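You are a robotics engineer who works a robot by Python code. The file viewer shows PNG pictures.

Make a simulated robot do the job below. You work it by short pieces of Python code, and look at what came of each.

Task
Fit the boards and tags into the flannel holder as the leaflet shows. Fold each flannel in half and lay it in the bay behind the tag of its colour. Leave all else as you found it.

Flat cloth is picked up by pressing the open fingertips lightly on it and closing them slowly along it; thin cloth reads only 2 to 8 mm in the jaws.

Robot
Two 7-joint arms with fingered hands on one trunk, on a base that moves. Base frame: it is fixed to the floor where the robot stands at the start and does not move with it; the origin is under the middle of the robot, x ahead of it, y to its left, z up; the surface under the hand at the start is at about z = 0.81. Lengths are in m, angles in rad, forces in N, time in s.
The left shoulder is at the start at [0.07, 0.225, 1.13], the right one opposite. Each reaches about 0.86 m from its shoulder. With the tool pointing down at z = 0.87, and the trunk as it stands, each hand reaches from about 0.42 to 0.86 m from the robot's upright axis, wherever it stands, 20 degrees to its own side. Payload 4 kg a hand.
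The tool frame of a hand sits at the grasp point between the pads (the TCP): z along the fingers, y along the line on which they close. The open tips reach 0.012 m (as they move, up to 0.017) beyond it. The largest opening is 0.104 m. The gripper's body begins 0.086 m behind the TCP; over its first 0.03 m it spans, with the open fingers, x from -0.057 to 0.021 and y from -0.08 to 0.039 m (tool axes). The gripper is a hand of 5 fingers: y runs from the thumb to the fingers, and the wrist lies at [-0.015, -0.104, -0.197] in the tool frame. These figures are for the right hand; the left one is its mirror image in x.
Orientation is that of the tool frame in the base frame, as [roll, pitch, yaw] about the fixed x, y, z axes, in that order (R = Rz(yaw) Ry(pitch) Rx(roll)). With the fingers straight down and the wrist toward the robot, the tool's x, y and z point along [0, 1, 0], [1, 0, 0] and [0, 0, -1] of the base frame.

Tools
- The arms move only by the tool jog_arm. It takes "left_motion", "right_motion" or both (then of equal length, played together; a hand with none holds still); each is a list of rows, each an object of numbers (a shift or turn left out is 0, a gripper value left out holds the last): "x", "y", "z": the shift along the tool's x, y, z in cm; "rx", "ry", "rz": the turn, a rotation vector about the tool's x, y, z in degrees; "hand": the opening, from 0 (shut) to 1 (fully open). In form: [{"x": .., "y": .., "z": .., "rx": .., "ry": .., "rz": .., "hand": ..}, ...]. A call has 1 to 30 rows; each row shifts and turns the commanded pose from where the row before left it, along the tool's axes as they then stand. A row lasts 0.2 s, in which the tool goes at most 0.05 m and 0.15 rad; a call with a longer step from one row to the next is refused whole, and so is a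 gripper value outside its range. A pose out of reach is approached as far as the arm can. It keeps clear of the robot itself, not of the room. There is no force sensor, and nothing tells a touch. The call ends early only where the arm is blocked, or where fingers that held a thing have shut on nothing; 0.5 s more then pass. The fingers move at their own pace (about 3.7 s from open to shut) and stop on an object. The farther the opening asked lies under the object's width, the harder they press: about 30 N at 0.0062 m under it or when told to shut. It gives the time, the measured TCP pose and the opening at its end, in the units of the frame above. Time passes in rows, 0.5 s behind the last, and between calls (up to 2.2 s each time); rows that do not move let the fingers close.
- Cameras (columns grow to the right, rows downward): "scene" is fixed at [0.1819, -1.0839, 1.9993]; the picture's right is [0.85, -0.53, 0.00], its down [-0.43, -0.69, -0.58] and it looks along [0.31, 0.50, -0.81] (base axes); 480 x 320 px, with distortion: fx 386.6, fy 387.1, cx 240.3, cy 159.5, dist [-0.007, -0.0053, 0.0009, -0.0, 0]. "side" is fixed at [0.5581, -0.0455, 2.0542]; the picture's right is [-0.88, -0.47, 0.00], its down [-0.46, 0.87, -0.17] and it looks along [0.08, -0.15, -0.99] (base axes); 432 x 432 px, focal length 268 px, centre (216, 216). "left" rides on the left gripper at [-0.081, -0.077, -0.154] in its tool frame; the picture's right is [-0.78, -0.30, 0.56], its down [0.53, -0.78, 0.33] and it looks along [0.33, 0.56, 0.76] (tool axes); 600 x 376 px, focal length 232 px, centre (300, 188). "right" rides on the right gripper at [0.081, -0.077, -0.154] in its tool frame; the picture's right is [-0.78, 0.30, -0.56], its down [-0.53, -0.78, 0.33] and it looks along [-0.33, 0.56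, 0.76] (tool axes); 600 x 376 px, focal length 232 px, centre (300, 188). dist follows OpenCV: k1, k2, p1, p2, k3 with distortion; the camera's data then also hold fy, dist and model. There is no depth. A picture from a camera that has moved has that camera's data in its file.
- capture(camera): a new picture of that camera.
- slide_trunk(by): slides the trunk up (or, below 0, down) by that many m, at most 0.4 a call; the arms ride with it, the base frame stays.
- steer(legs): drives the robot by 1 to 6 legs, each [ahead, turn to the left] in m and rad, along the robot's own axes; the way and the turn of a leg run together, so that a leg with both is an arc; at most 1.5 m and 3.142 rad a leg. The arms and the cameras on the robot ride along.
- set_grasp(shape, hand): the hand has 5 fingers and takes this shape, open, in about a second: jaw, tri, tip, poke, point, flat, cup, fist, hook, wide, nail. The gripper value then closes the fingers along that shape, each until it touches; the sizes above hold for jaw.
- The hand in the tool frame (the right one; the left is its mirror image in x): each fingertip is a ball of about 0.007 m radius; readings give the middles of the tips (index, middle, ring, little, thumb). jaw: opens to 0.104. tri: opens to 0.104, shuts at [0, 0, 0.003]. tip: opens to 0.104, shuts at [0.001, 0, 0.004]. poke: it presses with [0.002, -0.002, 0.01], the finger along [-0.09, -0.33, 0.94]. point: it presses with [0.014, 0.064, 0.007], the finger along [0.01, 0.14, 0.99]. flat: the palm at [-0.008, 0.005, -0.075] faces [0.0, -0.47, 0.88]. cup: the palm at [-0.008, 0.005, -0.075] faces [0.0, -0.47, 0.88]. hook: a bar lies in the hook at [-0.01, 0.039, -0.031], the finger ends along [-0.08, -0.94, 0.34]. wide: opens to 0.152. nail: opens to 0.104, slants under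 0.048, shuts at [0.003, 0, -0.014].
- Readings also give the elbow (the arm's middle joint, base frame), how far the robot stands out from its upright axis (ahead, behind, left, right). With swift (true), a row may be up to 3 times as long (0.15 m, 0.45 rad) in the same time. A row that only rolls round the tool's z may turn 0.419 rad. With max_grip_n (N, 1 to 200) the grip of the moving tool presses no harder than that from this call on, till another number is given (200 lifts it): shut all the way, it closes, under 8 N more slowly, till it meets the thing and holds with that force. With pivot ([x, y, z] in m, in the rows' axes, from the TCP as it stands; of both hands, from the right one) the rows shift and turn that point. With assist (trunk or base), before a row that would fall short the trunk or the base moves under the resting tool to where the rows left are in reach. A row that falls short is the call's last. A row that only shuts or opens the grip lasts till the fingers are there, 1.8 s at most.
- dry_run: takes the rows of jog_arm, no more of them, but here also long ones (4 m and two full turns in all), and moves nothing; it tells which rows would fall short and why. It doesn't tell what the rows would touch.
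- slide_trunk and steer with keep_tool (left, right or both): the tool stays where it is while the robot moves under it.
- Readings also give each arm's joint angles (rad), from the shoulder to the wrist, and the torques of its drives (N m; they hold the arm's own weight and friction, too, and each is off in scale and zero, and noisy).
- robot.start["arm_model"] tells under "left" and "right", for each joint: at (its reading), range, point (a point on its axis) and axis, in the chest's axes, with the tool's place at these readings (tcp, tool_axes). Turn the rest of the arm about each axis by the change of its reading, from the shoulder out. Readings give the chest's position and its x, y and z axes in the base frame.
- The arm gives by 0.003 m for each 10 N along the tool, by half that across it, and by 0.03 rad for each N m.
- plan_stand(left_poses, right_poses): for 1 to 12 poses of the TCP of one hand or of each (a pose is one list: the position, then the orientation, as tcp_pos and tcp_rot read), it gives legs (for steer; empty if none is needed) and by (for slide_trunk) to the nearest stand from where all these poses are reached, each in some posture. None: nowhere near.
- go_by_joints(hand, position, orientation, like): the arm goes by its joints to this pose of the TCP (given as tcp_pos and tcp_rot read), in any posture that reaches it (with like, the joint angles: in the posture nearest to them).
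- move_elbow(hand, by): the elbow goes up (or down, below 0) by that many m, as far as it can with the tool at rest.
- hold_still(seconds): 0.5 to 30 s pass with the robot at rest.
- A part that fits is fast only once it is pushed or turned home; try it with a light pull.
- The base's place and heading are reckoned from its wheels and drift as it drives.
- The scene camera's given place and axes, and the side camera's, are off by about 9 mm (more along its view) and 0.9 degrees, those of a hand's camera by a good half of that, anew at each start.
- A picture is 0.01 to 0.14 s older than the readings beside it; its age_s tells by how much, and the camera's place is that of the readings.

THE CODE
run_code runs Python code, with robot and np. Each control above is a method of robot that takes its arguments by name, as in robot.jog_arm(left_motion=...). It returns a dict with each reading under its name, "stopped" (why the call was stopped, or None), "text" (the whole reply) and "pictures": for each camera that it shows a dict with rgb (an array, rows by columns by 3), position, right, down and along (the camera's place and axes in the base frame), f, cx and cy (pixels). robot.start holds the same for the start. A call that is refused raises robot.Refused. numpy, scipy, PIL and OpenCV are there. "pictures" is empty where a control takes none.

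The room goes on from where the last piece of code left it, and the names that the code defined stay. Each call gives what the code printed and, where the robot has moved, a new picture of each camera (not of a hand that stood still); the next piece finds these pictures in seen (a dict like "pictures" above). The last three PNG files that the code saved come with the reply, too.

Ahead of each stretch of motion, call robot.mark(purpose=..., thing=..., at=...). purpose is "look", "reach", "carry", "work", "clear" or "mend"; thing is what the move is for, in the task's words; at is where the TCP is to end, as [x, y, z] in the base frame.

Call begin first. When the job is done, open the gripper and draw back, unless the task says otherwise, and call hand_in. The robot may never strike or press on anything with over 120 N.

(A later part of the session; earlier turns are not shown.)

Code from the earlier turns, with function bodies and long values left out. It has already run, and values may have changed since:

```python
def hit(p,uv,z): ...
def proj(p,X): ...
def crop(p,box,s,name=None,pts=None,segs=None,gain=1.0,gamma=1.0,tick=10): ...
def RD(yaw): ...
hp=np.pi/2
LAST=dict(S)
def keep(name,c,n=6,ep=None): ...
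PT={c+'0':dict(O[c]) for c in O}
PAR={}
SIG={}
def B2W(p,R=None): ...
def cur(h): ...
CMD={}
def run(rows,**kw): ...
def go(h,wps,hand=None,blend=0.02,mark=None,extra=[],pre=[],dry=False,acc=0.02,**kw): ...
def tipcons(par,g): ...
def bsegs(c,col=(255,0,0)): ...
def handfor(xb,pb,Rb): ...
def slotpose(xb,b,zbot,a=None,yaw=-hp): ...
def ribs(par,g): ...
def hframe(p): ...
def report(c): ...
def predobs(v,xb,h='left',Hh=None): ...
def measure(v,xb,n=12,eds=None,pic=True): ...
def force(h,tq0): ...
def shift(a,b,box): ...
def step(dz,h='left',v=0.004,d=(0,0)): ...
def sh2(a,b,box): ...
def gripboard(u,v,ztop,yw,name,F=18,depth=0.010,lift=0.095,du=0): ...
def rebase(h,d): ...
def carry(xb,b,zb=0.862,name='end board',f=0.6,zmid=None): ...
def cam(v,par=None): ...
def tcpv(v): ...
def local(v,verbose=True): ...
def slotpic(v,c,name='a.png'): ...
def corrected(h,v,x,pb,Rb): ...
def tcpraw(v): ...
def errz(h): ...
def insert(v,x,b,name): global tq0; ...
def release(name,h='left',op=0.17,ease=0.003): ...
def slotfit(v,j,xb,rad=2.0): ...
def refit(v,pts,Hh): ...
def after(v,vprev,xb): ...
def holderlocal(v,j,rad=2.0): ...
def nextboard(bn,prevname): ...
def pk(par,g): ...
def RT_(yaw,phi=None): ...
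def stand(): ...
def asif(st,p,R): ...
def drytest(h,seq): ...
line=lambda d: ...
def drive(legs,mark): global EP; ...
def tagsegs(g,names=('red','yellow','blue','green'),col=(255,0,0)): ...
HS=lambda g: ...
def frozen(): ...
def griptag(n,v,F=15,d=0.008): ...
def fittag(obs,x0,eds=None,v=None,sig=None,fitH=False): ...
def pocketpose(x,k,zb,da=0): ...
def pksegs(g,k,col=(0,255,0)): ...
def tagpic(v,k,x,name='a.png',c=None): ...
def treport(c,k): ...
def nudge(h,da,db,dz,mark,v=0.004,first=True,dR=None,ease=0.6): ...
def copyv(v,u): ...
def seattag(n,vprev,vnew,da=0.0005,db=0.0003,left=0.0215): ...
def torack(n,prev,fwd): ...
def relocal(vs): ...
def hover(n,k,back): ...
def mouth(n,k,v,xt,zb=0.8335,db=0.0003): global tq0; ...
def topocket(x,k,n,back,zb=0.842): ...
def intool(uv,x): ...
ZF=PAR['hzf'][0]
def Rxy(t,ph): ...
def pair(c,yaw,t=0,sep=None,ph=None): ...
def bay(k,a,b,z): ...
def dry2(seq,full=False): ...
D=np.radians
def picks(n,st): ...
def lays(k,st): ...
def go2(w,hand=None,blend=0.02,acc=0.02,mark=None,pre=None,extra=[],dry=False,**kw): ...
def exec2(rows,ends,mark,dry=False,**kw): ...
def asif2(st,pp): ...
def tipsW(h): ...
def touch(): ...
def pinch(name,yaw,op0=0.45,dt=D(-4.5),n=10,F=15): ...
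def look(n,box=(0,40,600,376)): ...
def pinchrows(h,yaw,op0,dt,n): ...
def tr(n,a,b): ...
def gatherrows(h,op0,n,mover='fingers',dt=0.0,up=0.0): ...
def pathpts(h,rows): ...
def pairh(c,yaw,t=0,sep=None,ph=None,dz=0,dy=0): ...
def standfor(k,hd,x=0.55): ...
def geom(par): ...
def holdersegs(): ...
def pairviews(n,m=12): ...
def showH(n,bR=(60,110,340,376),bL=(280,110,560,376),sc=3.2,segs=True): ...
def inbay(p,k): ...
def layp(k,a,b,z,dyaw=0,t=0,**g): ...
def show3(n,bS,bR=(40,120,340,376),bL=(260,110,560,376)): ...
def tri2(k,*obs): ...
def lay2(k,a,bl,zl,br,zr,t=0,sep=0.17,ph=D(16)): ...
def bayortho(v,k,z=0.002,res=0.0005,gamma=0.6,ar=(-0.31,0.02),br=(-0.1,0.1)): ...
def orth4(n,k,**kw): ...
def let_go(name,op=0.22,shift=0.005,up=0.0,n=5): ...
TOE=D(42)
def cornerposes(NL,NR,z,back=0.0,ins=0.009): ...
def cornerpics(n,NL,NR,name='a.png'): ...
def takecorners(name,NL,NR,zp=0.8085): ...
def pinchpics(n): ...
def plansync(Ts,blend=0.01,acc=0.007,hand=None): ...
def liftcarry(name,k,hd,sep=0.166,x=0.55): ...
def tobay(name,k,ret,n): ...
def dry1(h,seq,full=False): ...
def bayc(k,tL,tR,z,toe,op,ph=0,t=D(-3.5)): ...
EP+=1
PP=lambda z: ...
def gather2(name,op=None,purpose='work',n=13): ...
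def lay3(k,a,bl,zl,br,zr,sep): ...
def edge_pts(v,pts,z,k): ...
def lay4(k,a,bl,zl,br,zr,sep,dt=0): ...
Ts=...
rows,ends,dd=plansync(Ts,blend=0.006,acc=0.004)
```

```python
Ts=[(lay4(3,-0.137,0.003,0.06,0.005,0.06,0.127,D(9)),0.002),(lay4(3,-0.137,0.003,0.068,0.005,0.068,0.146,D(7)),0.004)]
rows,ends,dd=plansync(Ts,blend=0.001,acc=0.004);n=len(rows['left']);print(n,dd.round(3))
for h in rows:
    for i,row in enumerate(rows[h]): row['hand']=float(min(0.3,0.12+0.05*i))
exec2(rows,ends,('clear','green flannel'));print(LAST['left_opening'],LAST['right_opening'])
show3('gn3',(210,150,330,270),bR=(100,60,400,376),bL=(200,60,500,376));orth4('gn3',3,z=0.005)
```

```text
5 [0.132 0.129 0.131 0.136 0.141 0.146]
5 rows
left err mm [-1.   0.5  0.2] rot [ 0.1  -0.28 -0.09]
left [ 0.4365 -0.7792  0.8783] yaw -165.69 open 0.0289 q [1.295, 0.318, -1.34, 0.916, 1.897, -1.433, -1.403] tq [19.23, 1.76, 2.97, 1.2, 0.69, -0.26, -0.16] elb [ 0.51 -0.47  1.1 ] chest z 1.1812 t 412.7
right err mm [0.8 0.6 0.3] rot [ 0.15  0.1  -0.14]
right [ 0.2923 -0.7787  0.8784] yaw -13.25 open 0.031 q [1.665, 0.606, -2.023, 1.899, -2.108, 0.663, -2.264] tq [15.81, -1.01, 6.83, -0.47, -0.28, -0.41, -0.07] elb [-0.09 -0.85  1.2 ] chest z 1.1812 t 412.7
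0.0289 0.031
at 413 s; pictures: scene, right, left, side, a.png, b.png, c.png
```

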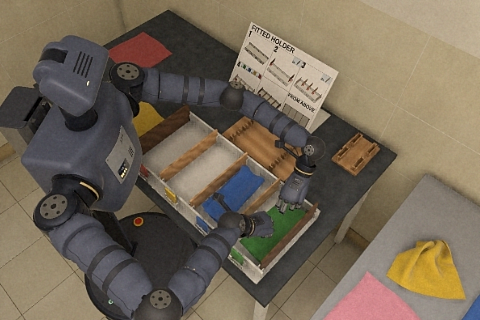

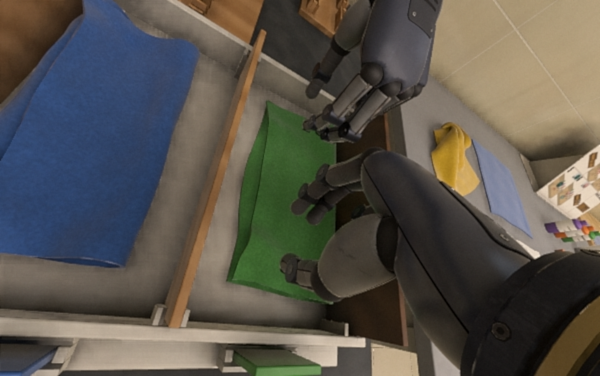

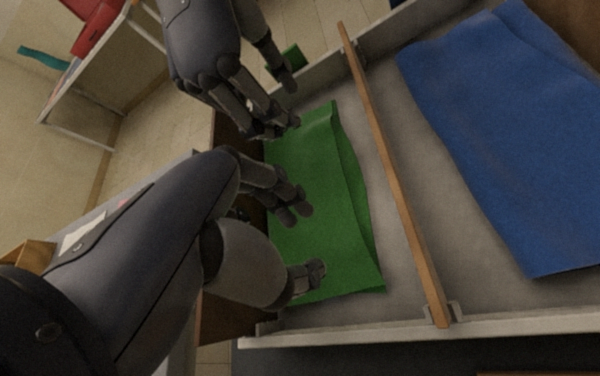

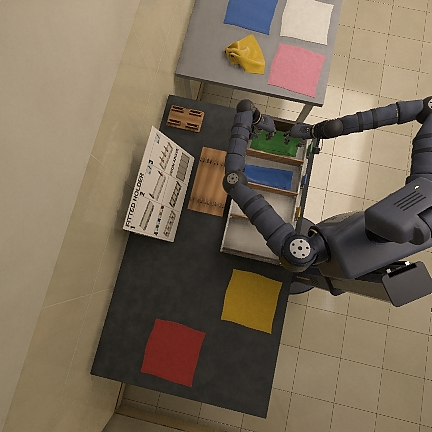

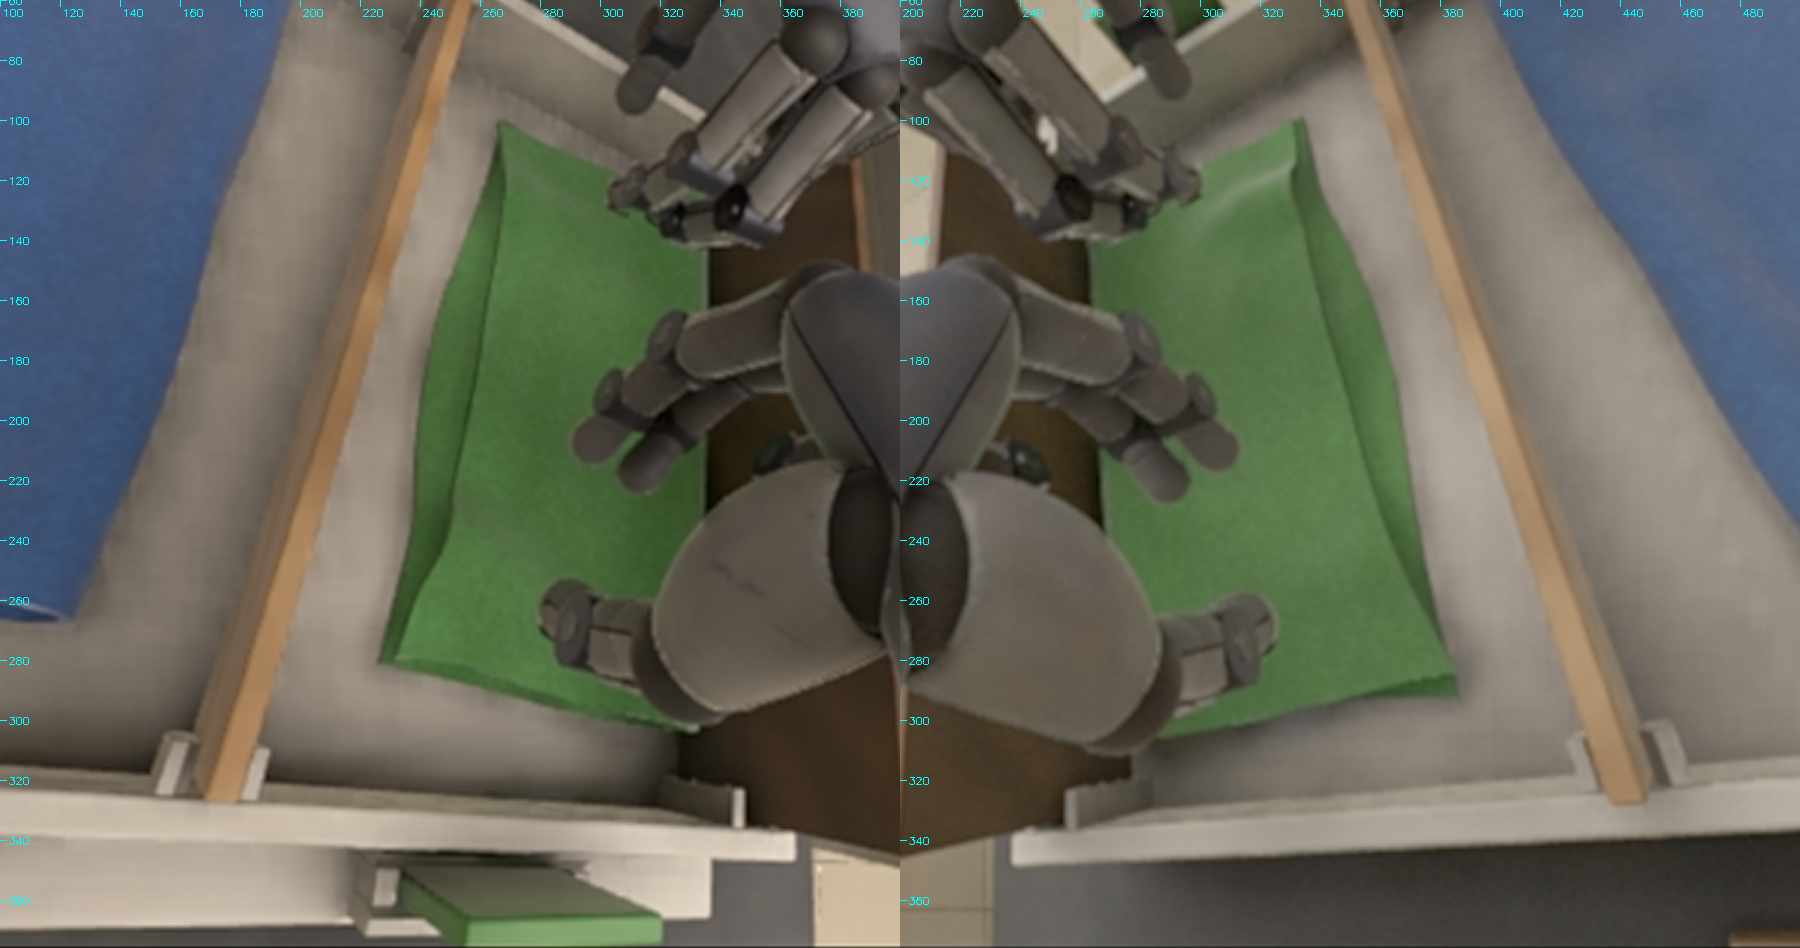

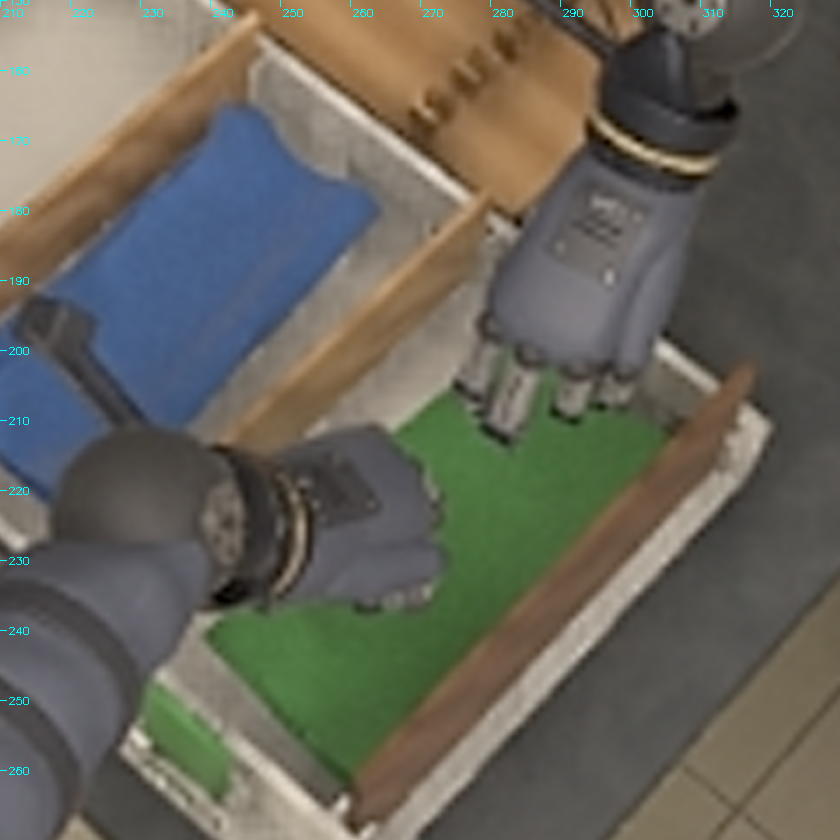

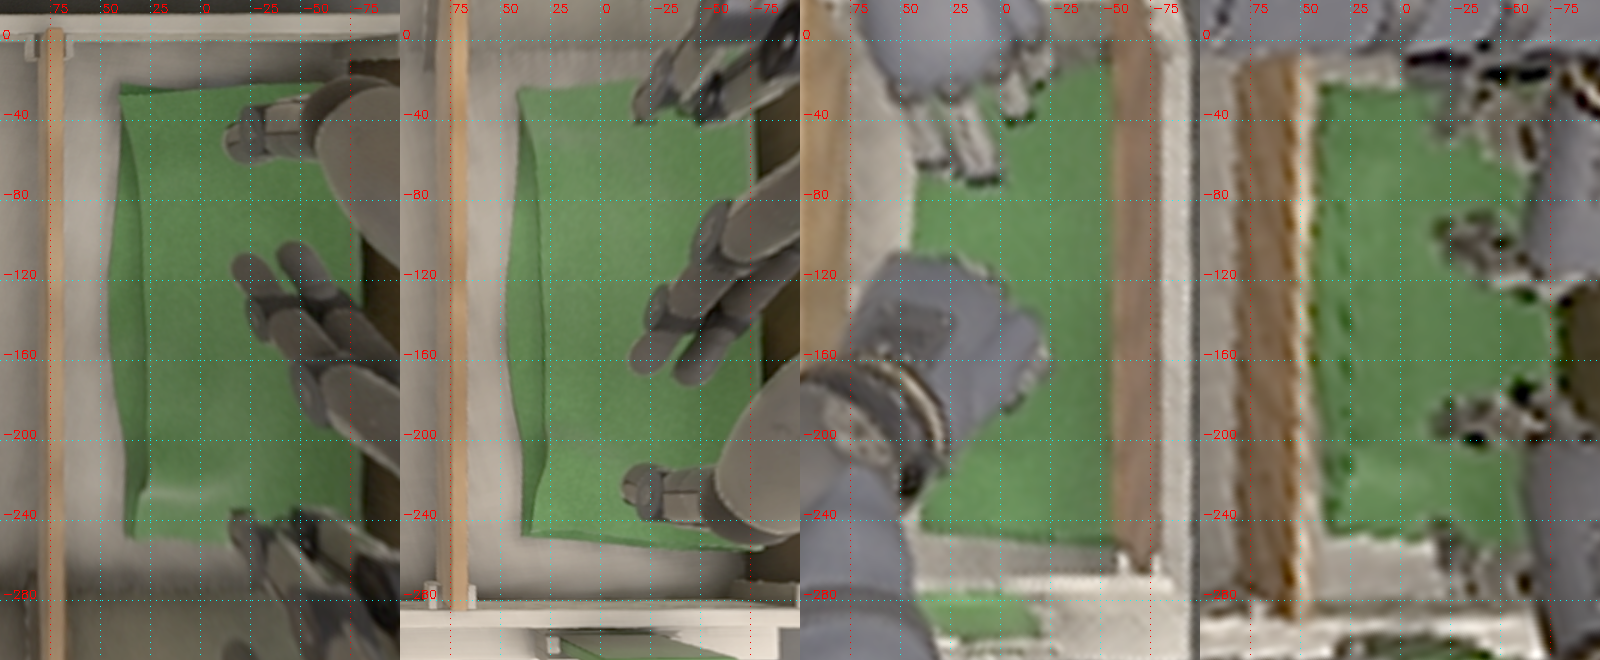

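```python
OP=0.46
def cornerposes(NL,NR,z,back=0.0,ins=0.009):
    NL,NR=np.array(NL[:2]),np.array(NR[:2]);d=NL-NR;yaw=np.arctan2(d[1],d[0])-hp;out={};u=lambda a:np.array([np.cos(a),np.sin(a)])
    for h,c,sg in(('left',NL,-1),('right',NR,1)):
        out[h]=(np.r_[c+ins*u(yaw+sg*D(45))+(0.007+0.052*OP-back)*u(yaw+sg*TOE),z],RD(yaw+sg*TOE)@Rxy(D(-1.8),0))
    return out,yaw
NL,NR=PAR['p_yNL'],PAR['p_yNR'];print(NL,NR,stand())
s=stand();up={h:(cur(h)[0]+[0,0,0.08],cur(h)[1]) for h in('left','right')}
for xy,hd in(((-0.238,-0.246),22),((-0.235,-0.19),22),((-0.26,-0.24),22),((-0.24,-0.15),22)):
    st=np.r_[xy,D(hd)];seq=[(s,up),(st,cornerposes(NL,NR,0.96)[0]),(st,cornerposes(NL,NR,0.808)[0]),(st,cornerposes(NL,NR,0.808,back=-0.024)[0])]
    print(xy,hd,dry2(seq))
    for h2 in(-38,-45,-52):
        s2=np.r_[xy,D(h2)]
        print('   ',h2,dry2(seq[:2]+[(s2,lay2(1,-0.138,0.0,0.33,0.0,0.33,sep=0.166)),(s2,lay2(1,-0.138,0.05,0.2,0.05,0.2,sep=0.166)),(s2,lay2(1,-0.138,-0.045,0.11,-0.045,0.11,sep=0.166)),(s2,lay2(1,-0.138,0,0.055,0,0.055,t=D(10),sep=0.166))])[:200])
```

```text
[0.2009 0.0799 0.8039] [ 0.1932 -0.1507  0.8041] [ 0.0384 -0.3338 -0.9614]
(-0.238, -0.246) 22 every row is in reach
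    -38 every row is in reach
    -45 right hand would fall short: row 3, 4, 5 (row 3: the arm would meet the robot's body; short by 0.017 m and 0.052 rad; another posture of the arm reaches the last pose; with assist the robot looks for 
    -52 right hand would fall short: row 3, 4, 5, 6 (row 3: the arm would meet the robot's body; short by 0.057 m and 0.157 rad; no clear posture reaches the last pose from here; it does with the tool turned 
(-0.235, -0.19) 22 every row is in reach
    -38 left hand would fall short: row 3, 5, 6 (row 3: the arm is stretched; short by 0.01 m and 0.017 rad; no clear posture reaches the last pose from here; it does with the base 0.1 m ahead and 0.0 to the 
    -45 every row is in reach
    -52 right hand would fall short: row 3, 4, 5, 6 (row 3: the arm would meet the robot's body; short by 0.028 m and 0.07 rad; no clear posture reaches the last pose from here; it does with the base 0.1 m ah
(-0.26, -0.24) 22 every row is in reach
    -38 left hand would fall short: row 3, 5, 6 (row 3: the arm is stretched; short by 0.01 m and 0.017 rad; no clear posture reaches the last pose from here; it does with the base 0.1 m ahead and 0.0 to the 
    -45 right hand would fall short: row 3, 4, 5, 6 (row 3: the arm would meet the robot's body; short by 0.028 m and 0.087 rad; no clear posture reaches the last pose from here; it does with the base 0.1 m a
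    -52 right hand would fall short: row 3, 4, 5, 6 (row 3: the arm would meet the robot's body; short by 0.07 m and 0.175 rad; no clear posture reaches the last pose from here; it does with the tool turned b
(-0.24, -0.15) 22 every row is in reach
    -38 left hand would fall short: row 3, 4, 5, 6 (row 3: the arm is stretched; short by 0.037 m and 0.035 rad; no clear posture reaches the last pose from here; it does with the base 0.1 m ahead and 0.0 to 
    -45 left hand would fall short: row 3, 5, 6 (row 3: joint 4 at its end (1 is at the shoulder); short by 0.009 m and 0.017 rad; no clear posture reaches the last pose from here; it does with the base 0.1 m
    -52 right hand would fall short: row 3, 4, 5 (row 3: the arm would meet the robot's body; short by 0.015 m and 0.035 rad; no clear posture reaches the last pose from here; it does with the base 0.1 m ahea
at 413 s; pictures: scene, side
```

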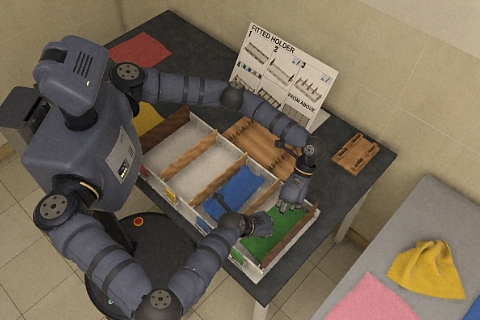

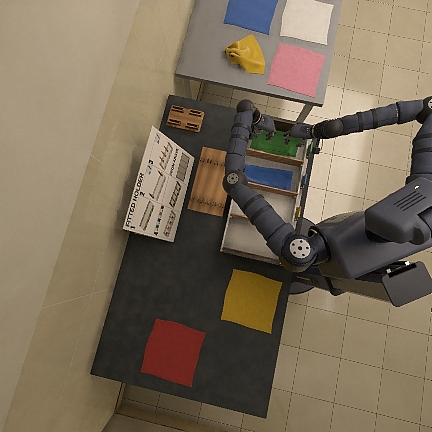

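```python
def arc_to(s,L,th):
    c=L*(np.sin(th/2)/(th/2) if abs(th)>1e-6 else 1);return np.r_[s[:2]+c*np.array([np.cos(s[2]+th/2),np.sin(s[2]+th/2)]),s[2]+th]
s=stand();th=D(22)-s[2];L=-0.315;st=arc_to(s,L,th);print(st)
T=asif2(st,cornerposes(NL,NR,0.96)[0]);print({h:T[h][0].round(3) for h in T})
w={h:[(B2W(*CMD[h])[0]+[0,0,0.045],B2W(*CMD[h])[1],0.025),(*T[h],0.035)] for h in T}
r=go2(w,hand=OP,blend=0.015,acc=0.012,mark=('clear','green flannel'))
if r and not r.get('stopped'):
    keep('gdone_R','right',8);keep('gdone_L','left',8)
    drive([[L,float(th)]],('reach','yellow flannel',np.r_[(NL+NR)[:2]/2,0.96]))
    pairviews('preY');g=geom(PAR)
    for v in('preY_R','preY_L'): print(v,{k:proj(cam(v),PAR['p_'+k]).round(1).tolist() for k in('yNL','yNR','yFL','rFL','rFR')},{k:proj(cam(v),g[k]).round(1).tolist() for k in('dF0','dN0')})
    crop(cam('preY_R'),(60,40,400,376),2.8,'a.png',gamma=0.8,tick=20);crop(cam('preY_L'),(200,40,540,376),2.8,'b.png',gamma=0.6,tick=20)
```

```text
[-0.2413 -0.2508  0.384 ]
{'left': array([ 0.439, -0.725,  0.96 ]), 'right': array([ 0.265, -0.759,  0.96 ])}
11 rows
left err mm [-1.4  0.6  0.4] rot [0.15 0.05 0.09]
left [ 0.4372 -0.7243  0.9604] yaw -120.89 open 0.0443 q [1.37, 0.784, -1.375, 1.717, 1.613, -0.99, -0.278] tq [15.77, 2.59, 4.67, 0.36, 0.29, 0.48, -0.18] elb [ 0.58 -0.34  1.13] chest z 1.1803 t 415.3
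right err mm [-0.1  0.3  0.6] rot [ 0.09 -0.08  0.03]
right [ 0.2651 -0.7583  0.9606] yaw -36.96 open 0.046 q [1.81, 0.625, -1.922, 2.185, -2.236, 1.122, -1.674] tq [14.25, -1.89, 6.17, -1.13, -0.68, -0.04, -0.04] elb [-0.1  -0.85  1.24] chest z 1.1803 t 415.3
stand [-0.2408 -0.2495] 22.47 t 419.3
preY_R {'yNL': [164.1, 128.8], 'yNR': [221.3, 294.8], 'yFL': [291.6, 124.9], 'rFL': [322.9, 34.8], 'rFR': [355.6, 100.3]} {'dF0': [423.9, 247.3], 'dN0': [316.2, 371.0]}
preY_L {'yNL': [385.2, 290.5], 'yNR': [445.3, 120.6], 'yFL': [264.0, 226.7], 'rFL': [142.4, 304.8], 'rFR': [185.0, 217.7]} {'dF0': [271.0, 51.6], 'dN0': [432.7, 1.6]}
at 419 s; pictures: scene, right, left, side, a.png, b.png
```

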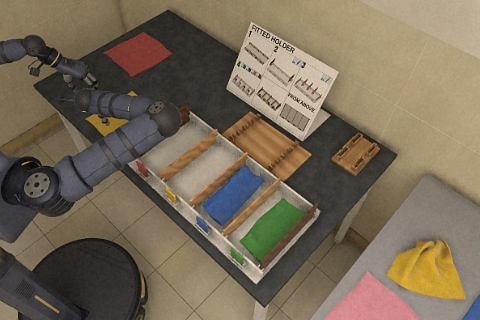

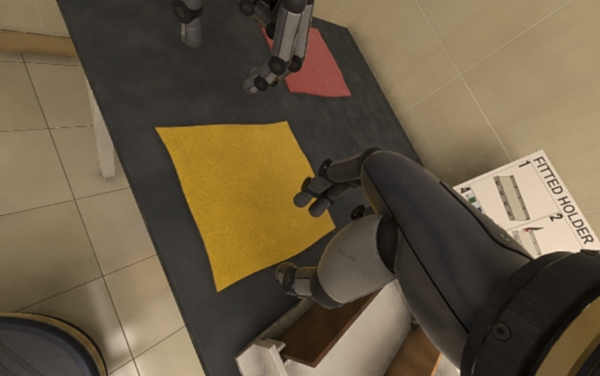

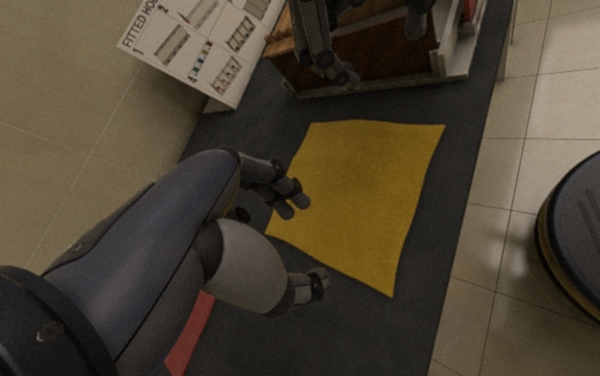

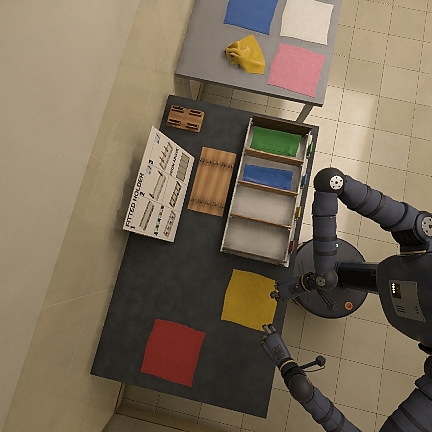

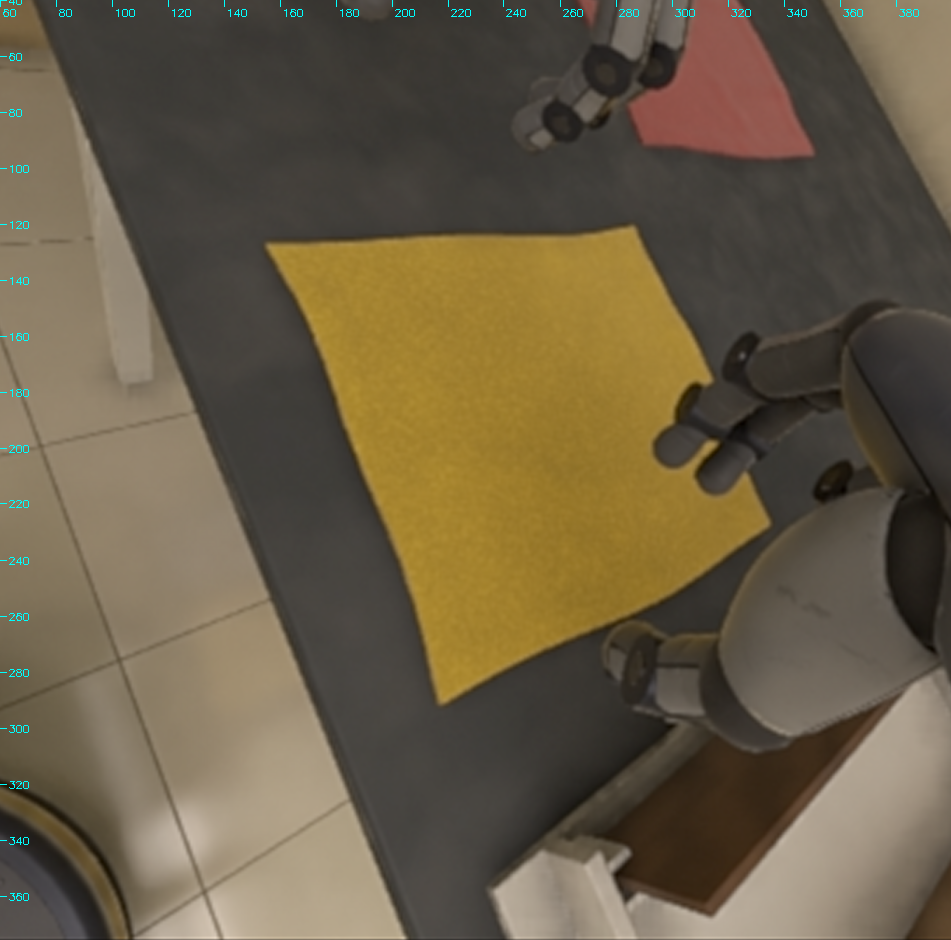

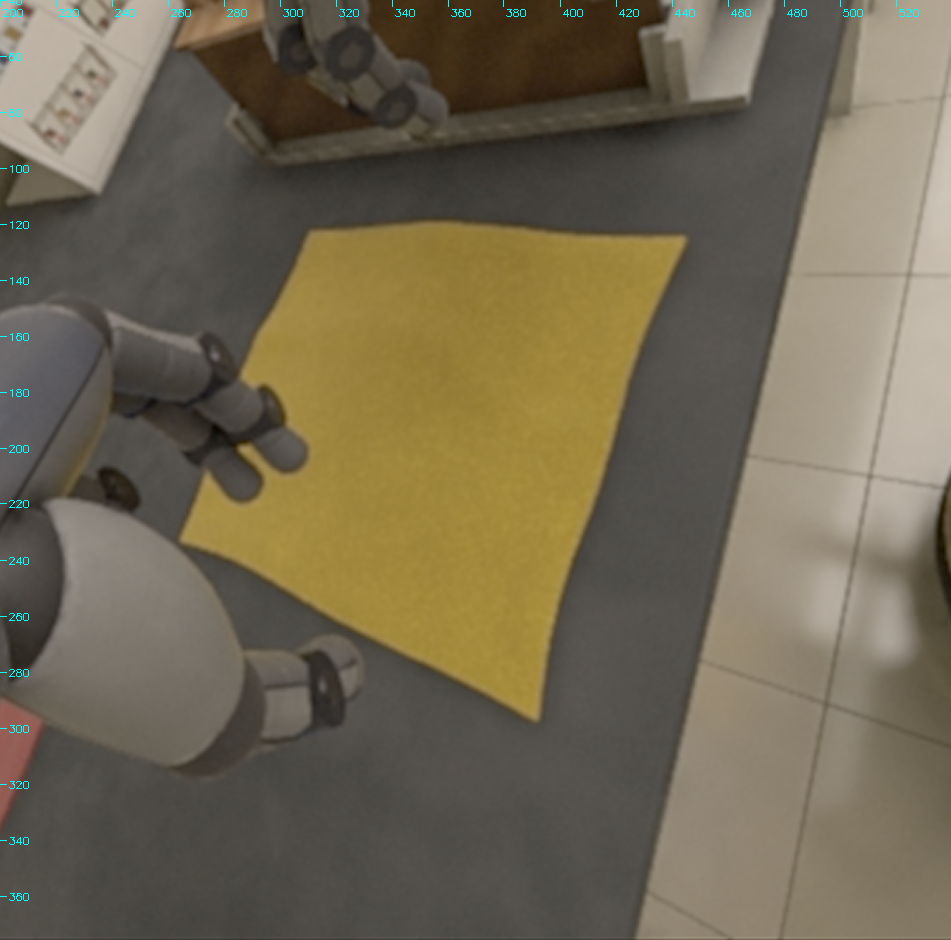

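```python
PT['preY_R']=dict(yNL=(154.6,126.8),yNR=(217.1,292.1),yFL=(287.1,120.7),rFR=(350.7,95.4));PT['preY_L']=dict(yNL=(392.9,297.9),yNR=(445.7,124.3),yFL=(263.9,233.2))
SIG['e%d'%EP][:]=[0.02,0.02,0.03];relocal(['preY_R','preY_L']);print(stand())
for k in('yNL','yNR'): print(k,PAR['p_'+k],[np.ravel(hit(cam(v),np.array(PT[v][k]),0.804)).round(4) for v in('preY_R','preY_L')])
print('rNR',np.ravel(hit(cam('preY_R'),np.array((290,91.4)),0.804)))
cornerpics('preY',NL,NR)
s=stand();print(dry2([(s,cornerposes(NL,NR,0.86)[0]),(s,cornerposes(NL,NR,0.808)[0]),(s,cornerposes(NL,NR,0.808,back=-0.024)[0])]))
```

```text
e [ 0.0362 -0.0046 -0.0478] [('preY_R', array([ 0.3,  0. ,  0.3,  0.4, -0.4,  0.2]), {}), ('preY_L', array([-0.3, -0. ,  0. , -0.3,  1. , -0.6]), {'yNL': [-2.2, 0.1]})]
[-0.2404 -0.2436  0.3673]
yNL [0.2009 0.0799 0.8039] [array([0.1995, 0.0792, 0.804 ]), array([0.1986, 0.0788, 0.804 ])]
yNR [ 0.1932 -0.1507  0.8041] [array([ 0.1933, -0.1502,  0.804 ]), array([ 0.1938, -0.1502,  0.804 ])]
rNR [0.4815 0.1411 0.804 ]
every row is in reach
at 419 s; pictures: scene, side, a.png
```

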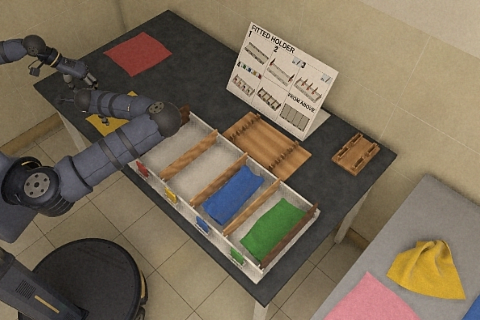

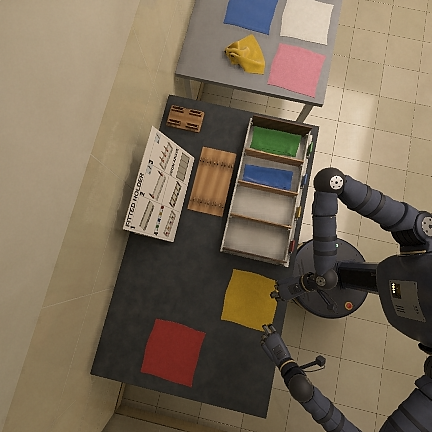

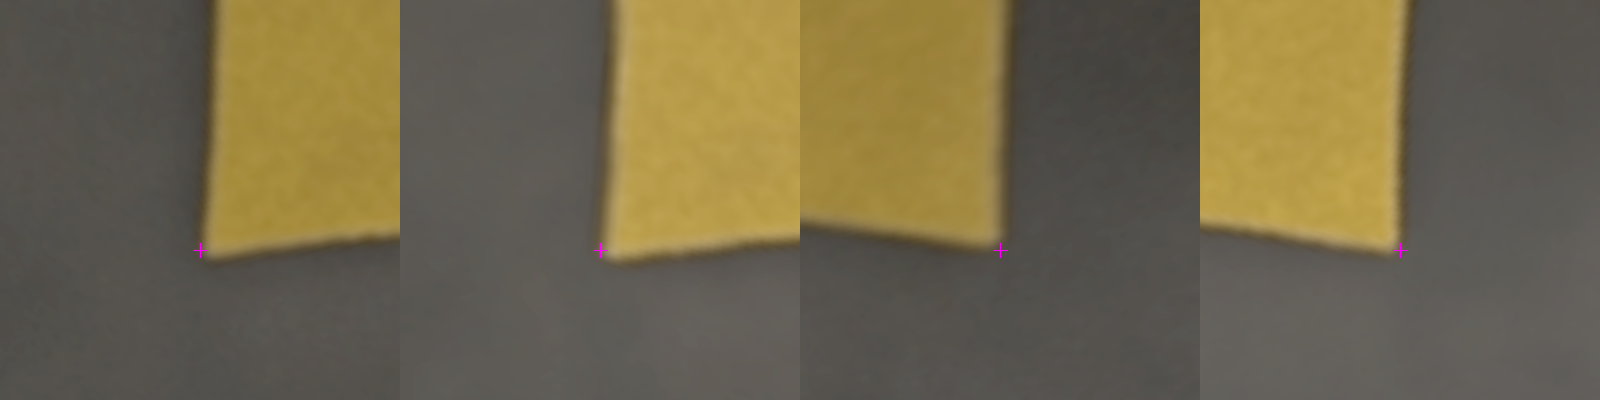

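```python
NL=np.array([0.1995,0.079]);NR=np.array([0.1937,-0.150])
ok=takecorners('yellow flannel',NL,NR,zp=0.808);print(ok);pinchpics('pY')
```

```text
10 rows
left err mm [ 0.5 -0.5  5.5] rot [ 0.32  0.02 -0.03]
left [0.2287 0.0507 0.8135] yaw -43.49 open 0.0469 q [1.124, 0.742, -1.466, 1.606, 1.461, -0.74, -0.365] tq [10.99, 4.05, 0.27, 1.07, -0.08, -0.03, -0.19] elb [-0.11  0.27  1.07] chest z 1.1799 t 421.8
right err mm [0.1 0.2 4.8] rot [-0.19  0.2   0.14]
right [ 0.2238 -0.1235  0.8128] yaw 40.69 open 0.0467 q [1.484, 0.55, -2.065, 2.021, -2.655, 1.014, -1.543] tq [11.33, -1.35, 3.29, 0.57, -0.07, 0.08, -0.17] elb [ 0.23 -0.47  1.14] chest z 1.1799 t 421.8
left give 5.5 [1.4 0.8 9.2] [[0.2439, 0.0235, 0.8034], [0.2569, 0.0358, 0.8035], [0.2053, 0.0743, 0.8026]]
right give 4.8 [4.2 2.  3.1] [[0.2404, -0.0968, 0.803], [0.2533, -0.1095, 0.8024], [0.2014, -0.1442, 0.8011]]
15 rows
left err mm [-2.2  0.6  3.6] rot [0.26 0.04 0.09]
left [0.2418 0.0368 0.8116] yaw -43.38 open 0.0032 q [1.105, 0.705, -1.452, 1.576, 1.459, -0.7, -0.374] tq [13.77, 2.92, 2.73, 1.66, 0.03, 0.76, -0.17] elb [-0.11  0.26  1.06] chest z 1.1796 t 425.1
right err mm [-3.1 -1.4  3.4] rot [-0.14  0.14  0.08]
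right [ 0.2372 -0.1109  0.8114] yaw 40.63 open 0.0108 q [1.463, 0.534, -2.051, 1.976, -2.705, 0.998, -1.531] tq [13.66, -0.9, 4.97, -0.91, -0.83, 0.06, -0.03] elb [ 0.23 -0.47  1.14] chest z 1.1796 t 425.1
0.0032 0.0108 [[0.0007, -0.0035, 0.001], [0.0011, -0.0081, 0.0007]]
True
at 426 s; pictures: scene, right, left, side, a.png
```

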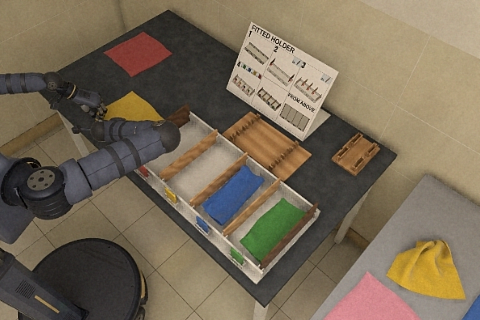

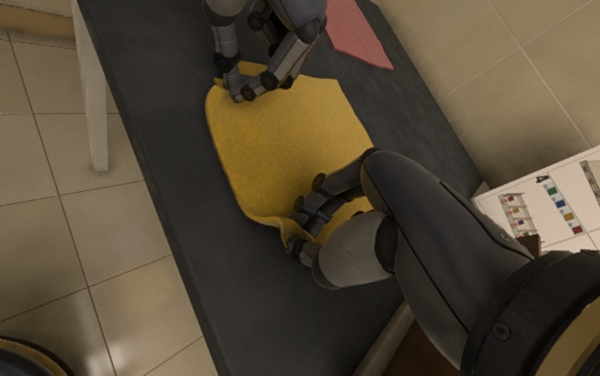

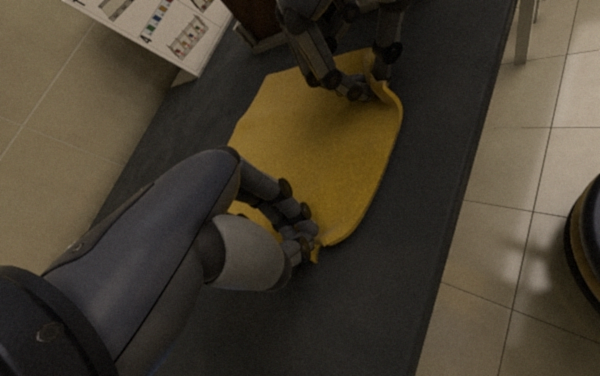

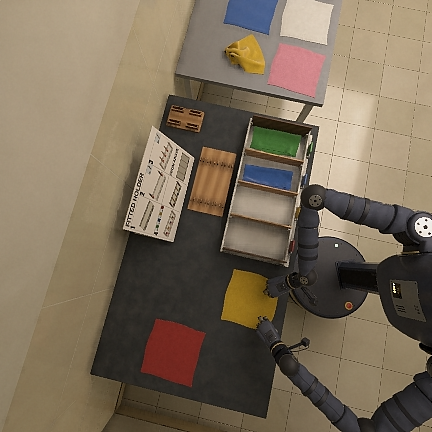

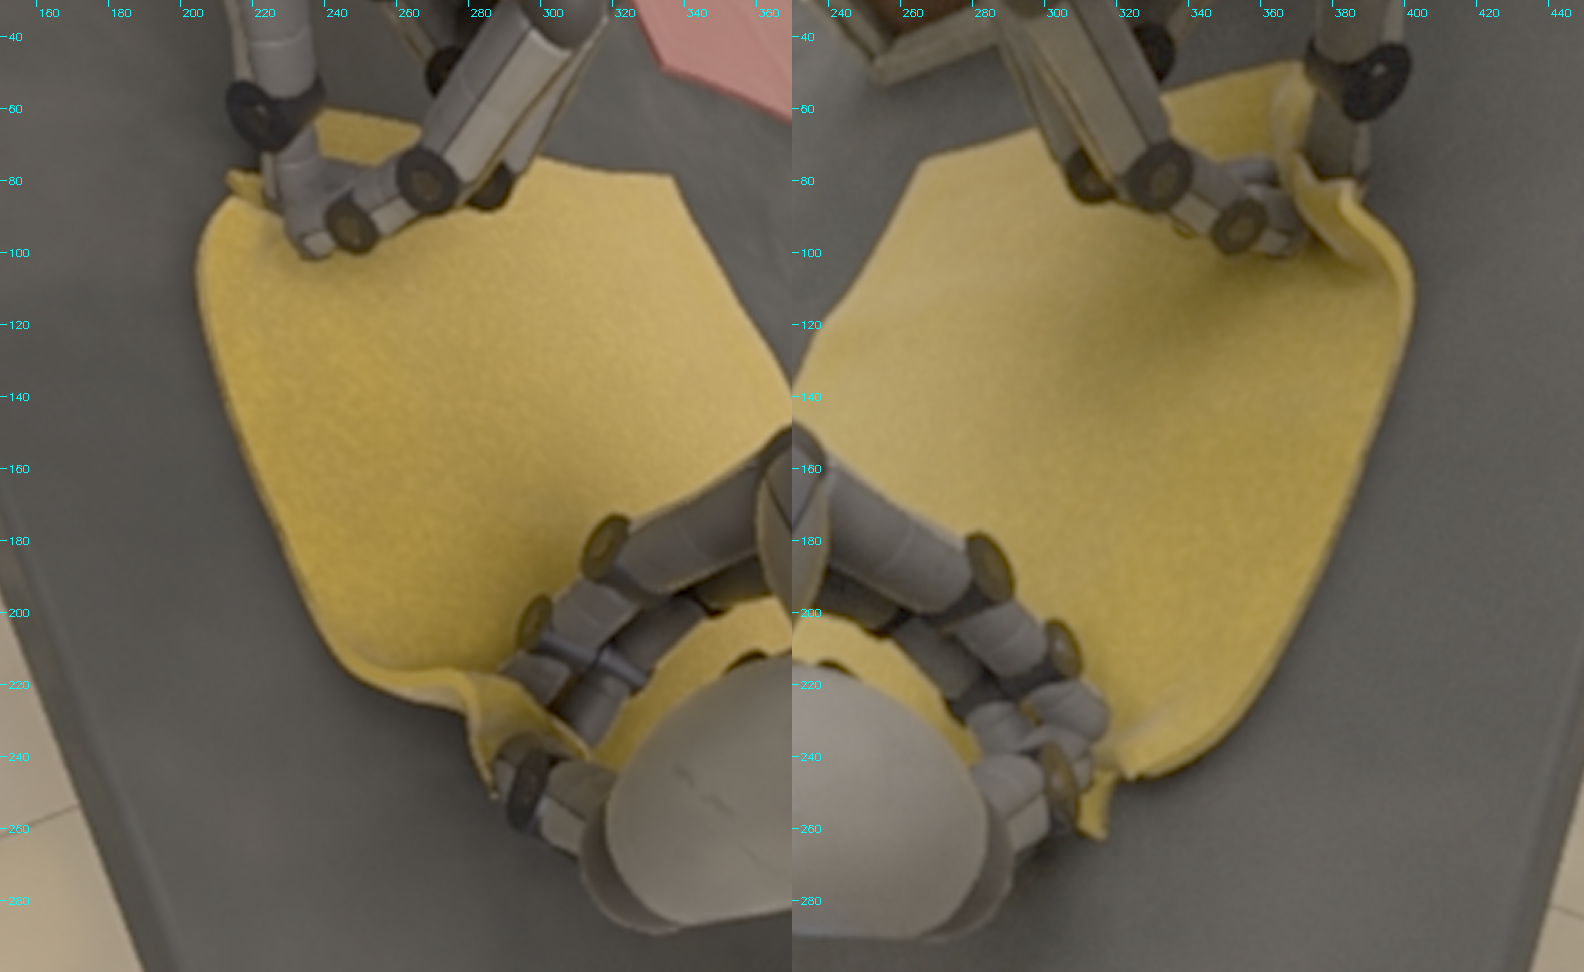

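```python
A=cornerposes(NL,NR,0.835)[0]
pl,Rl=B2W(*CMD['left'])
r=go('left',[(pl+[0,0,0.014],Rl,0.01),(*A['left'],0.012)],hand=OP,blend=0.005,acc=0.01,mark=('mend','yellow flannel'))
pinchpics('pY2');cornerpics('pY2',NL+[0.01,-0.015],NR,'b.png');print(LAST['left_opening'],LAST['right_opening'])
```

```text
4 rows; err mm [-0.   0.3 -0.6] rot deg [ 0.21 -0.19  0.09]
left [0.2281 0.0515 0.8344] yaw -43.37 open 0.0477 q [1.159, 0.763, -1.463, 1.642, 1.471, -0.763, -0.34] tq [14.84, 3.68, 4.32, 1.55, 0.28, 0.64, -0.17] elb [-0.12  0.27  1.08] chest z 1.1806 t 427.5
0.0477 0.0108
at 428 s; pictures: scene, left, side, a.png, b.png
```

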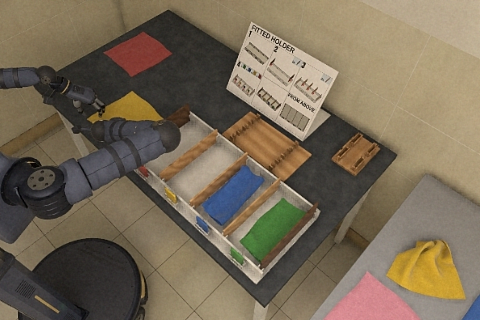

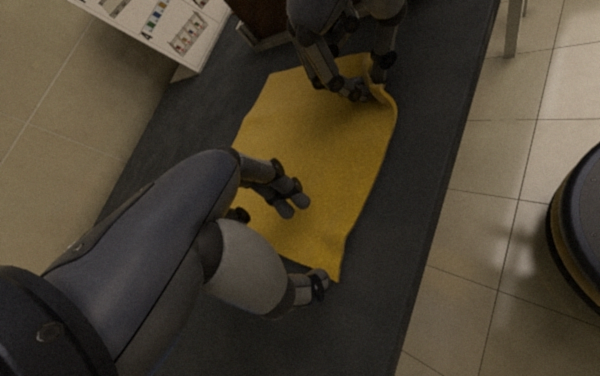

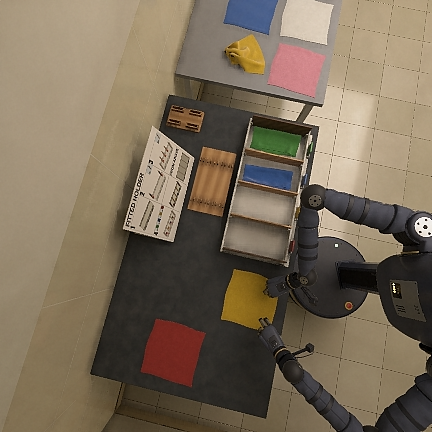

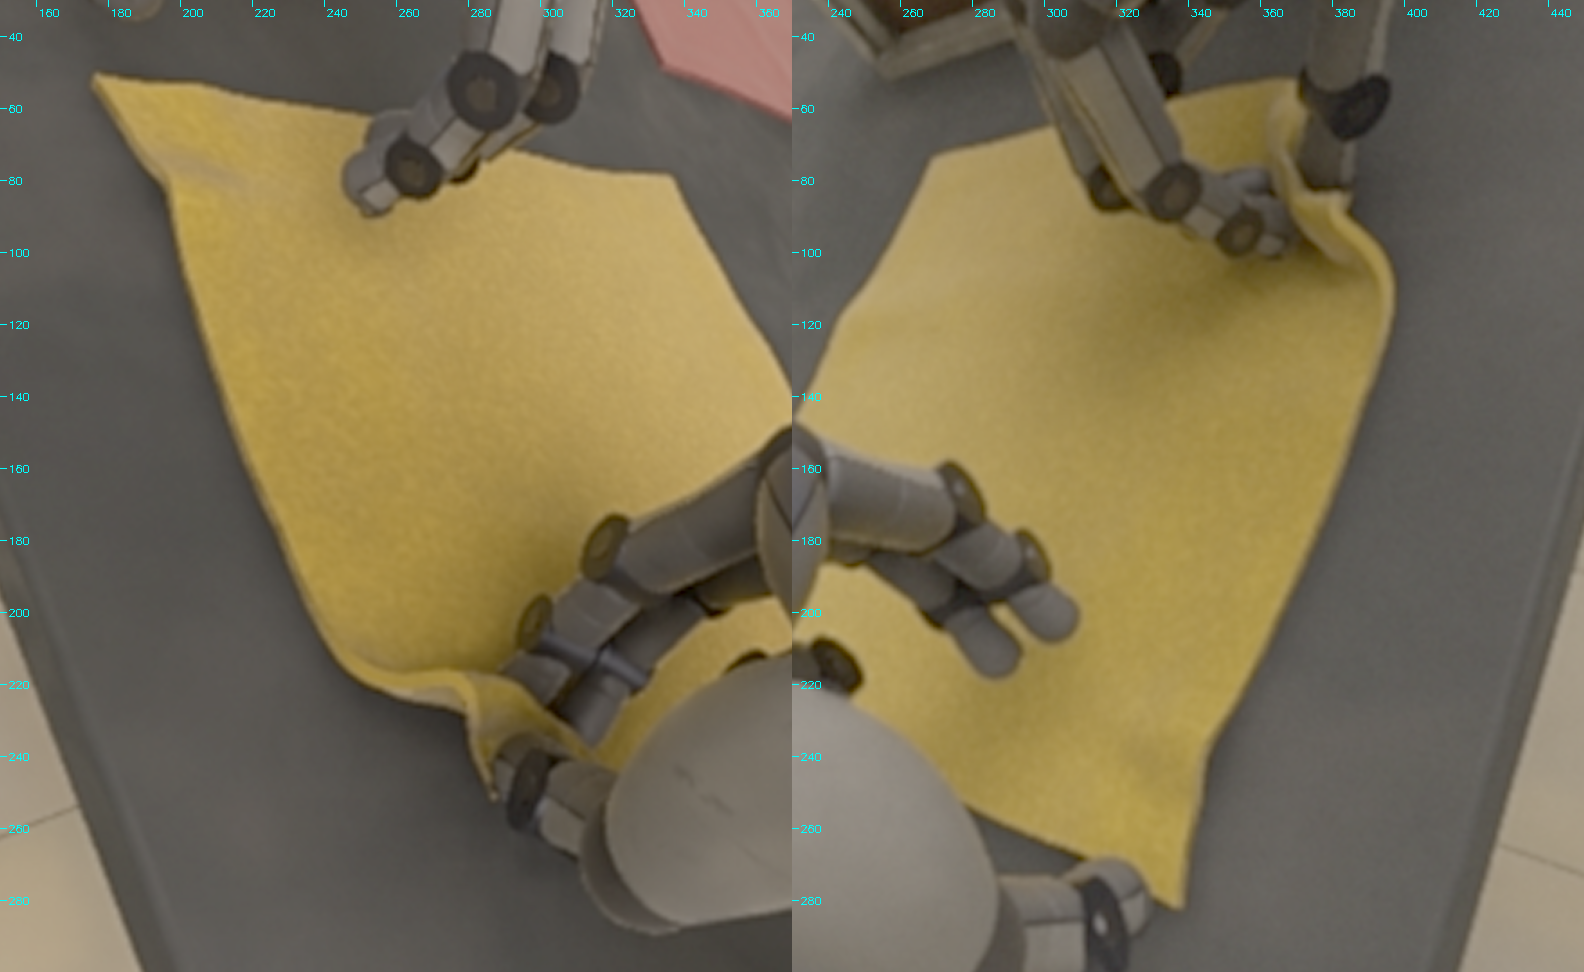

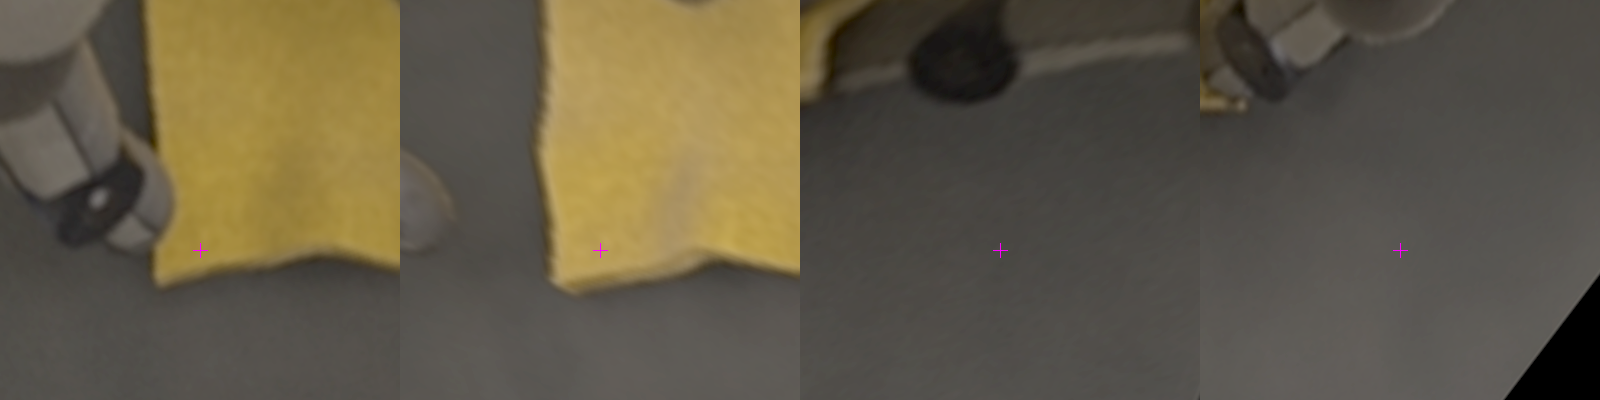

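```python
def onecorner(h,c,yaw,toe,z,ins=0.009):
    sg=-1 if h=='left' else 1;u=lambda a:np.array([np.cos(a),np.sin(a)])
    return np.r_[np.array(c[:2])+ins*u(yaw+sg*D(45))+(0.007+0.052*OP)*u(yaw+sg*toe),z],RD(yaw+sg*toe)@Rxy(D(-1.8),0)
yawY=cornerposes(NL,NR,0.9)[1];c=(0.202,0.0725);TQ=LAST['left_joint torques']
r=go('left',[(*onecorner('left',c,yawY,D(60),0.822),0.015),(*onecorner('left',c,yawY,D(60),0.808),0.006)],blend=0.004,acc=0.012,mark=('mend','yellow flannel'))
print(errz('left'),force('left',TQ),(tipsW('left')[[0,1,4]]-[0,0,0.007]).round(4).tolist())
if r and 3<errz('left')<8:
    rows,end=gatherrows('left',OP,13,'thumb',dt=D(-2.5));rows+=[{},{}]
    d=robot.dry_run(left_motion=rows)['text'].split('\n')[0];print(d)
    if 'every row' in d:
        robot.mark(purpose='mend',thing='yellow flannel',at=[float(a) for a in end[0]]);CMD['left']=end;run({'left':rows},max_grip_n=13)
        print(LAST['left_opening'],LAST['right_opening'],LAST['left_fingertips'][4])
pinchpics('pY3')
```

```text
10 rows; err mm [0.8 0.  5.5] rot deg [ 0.4  -0.23  0.1 ]
left [0.2238 0.0388 0.8135] yaw -61.37 open 0.0481 q [1.108, 0.679, -1.412, 1.491, 1.709, -0.892, -0.834] tq [11.2, 3.65, 0.98, 0.54, -0.13, 0.24, -0.2] elb [-0.1   0.26  1.06] chest z 1.1807 t 429.7
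5.499999999999949 [-0.   0.9  8.2] [[0.231, 0.0067, 0.8031], [0.2458, 0.0155, 0.804], [0.2085, 0.0672, 0.8024]]
every row is in reach
0.0082 0.011 [-0.0016, -0.0065, 0.0008]
at 433 s; pictures: scene, left, side, a.png
```

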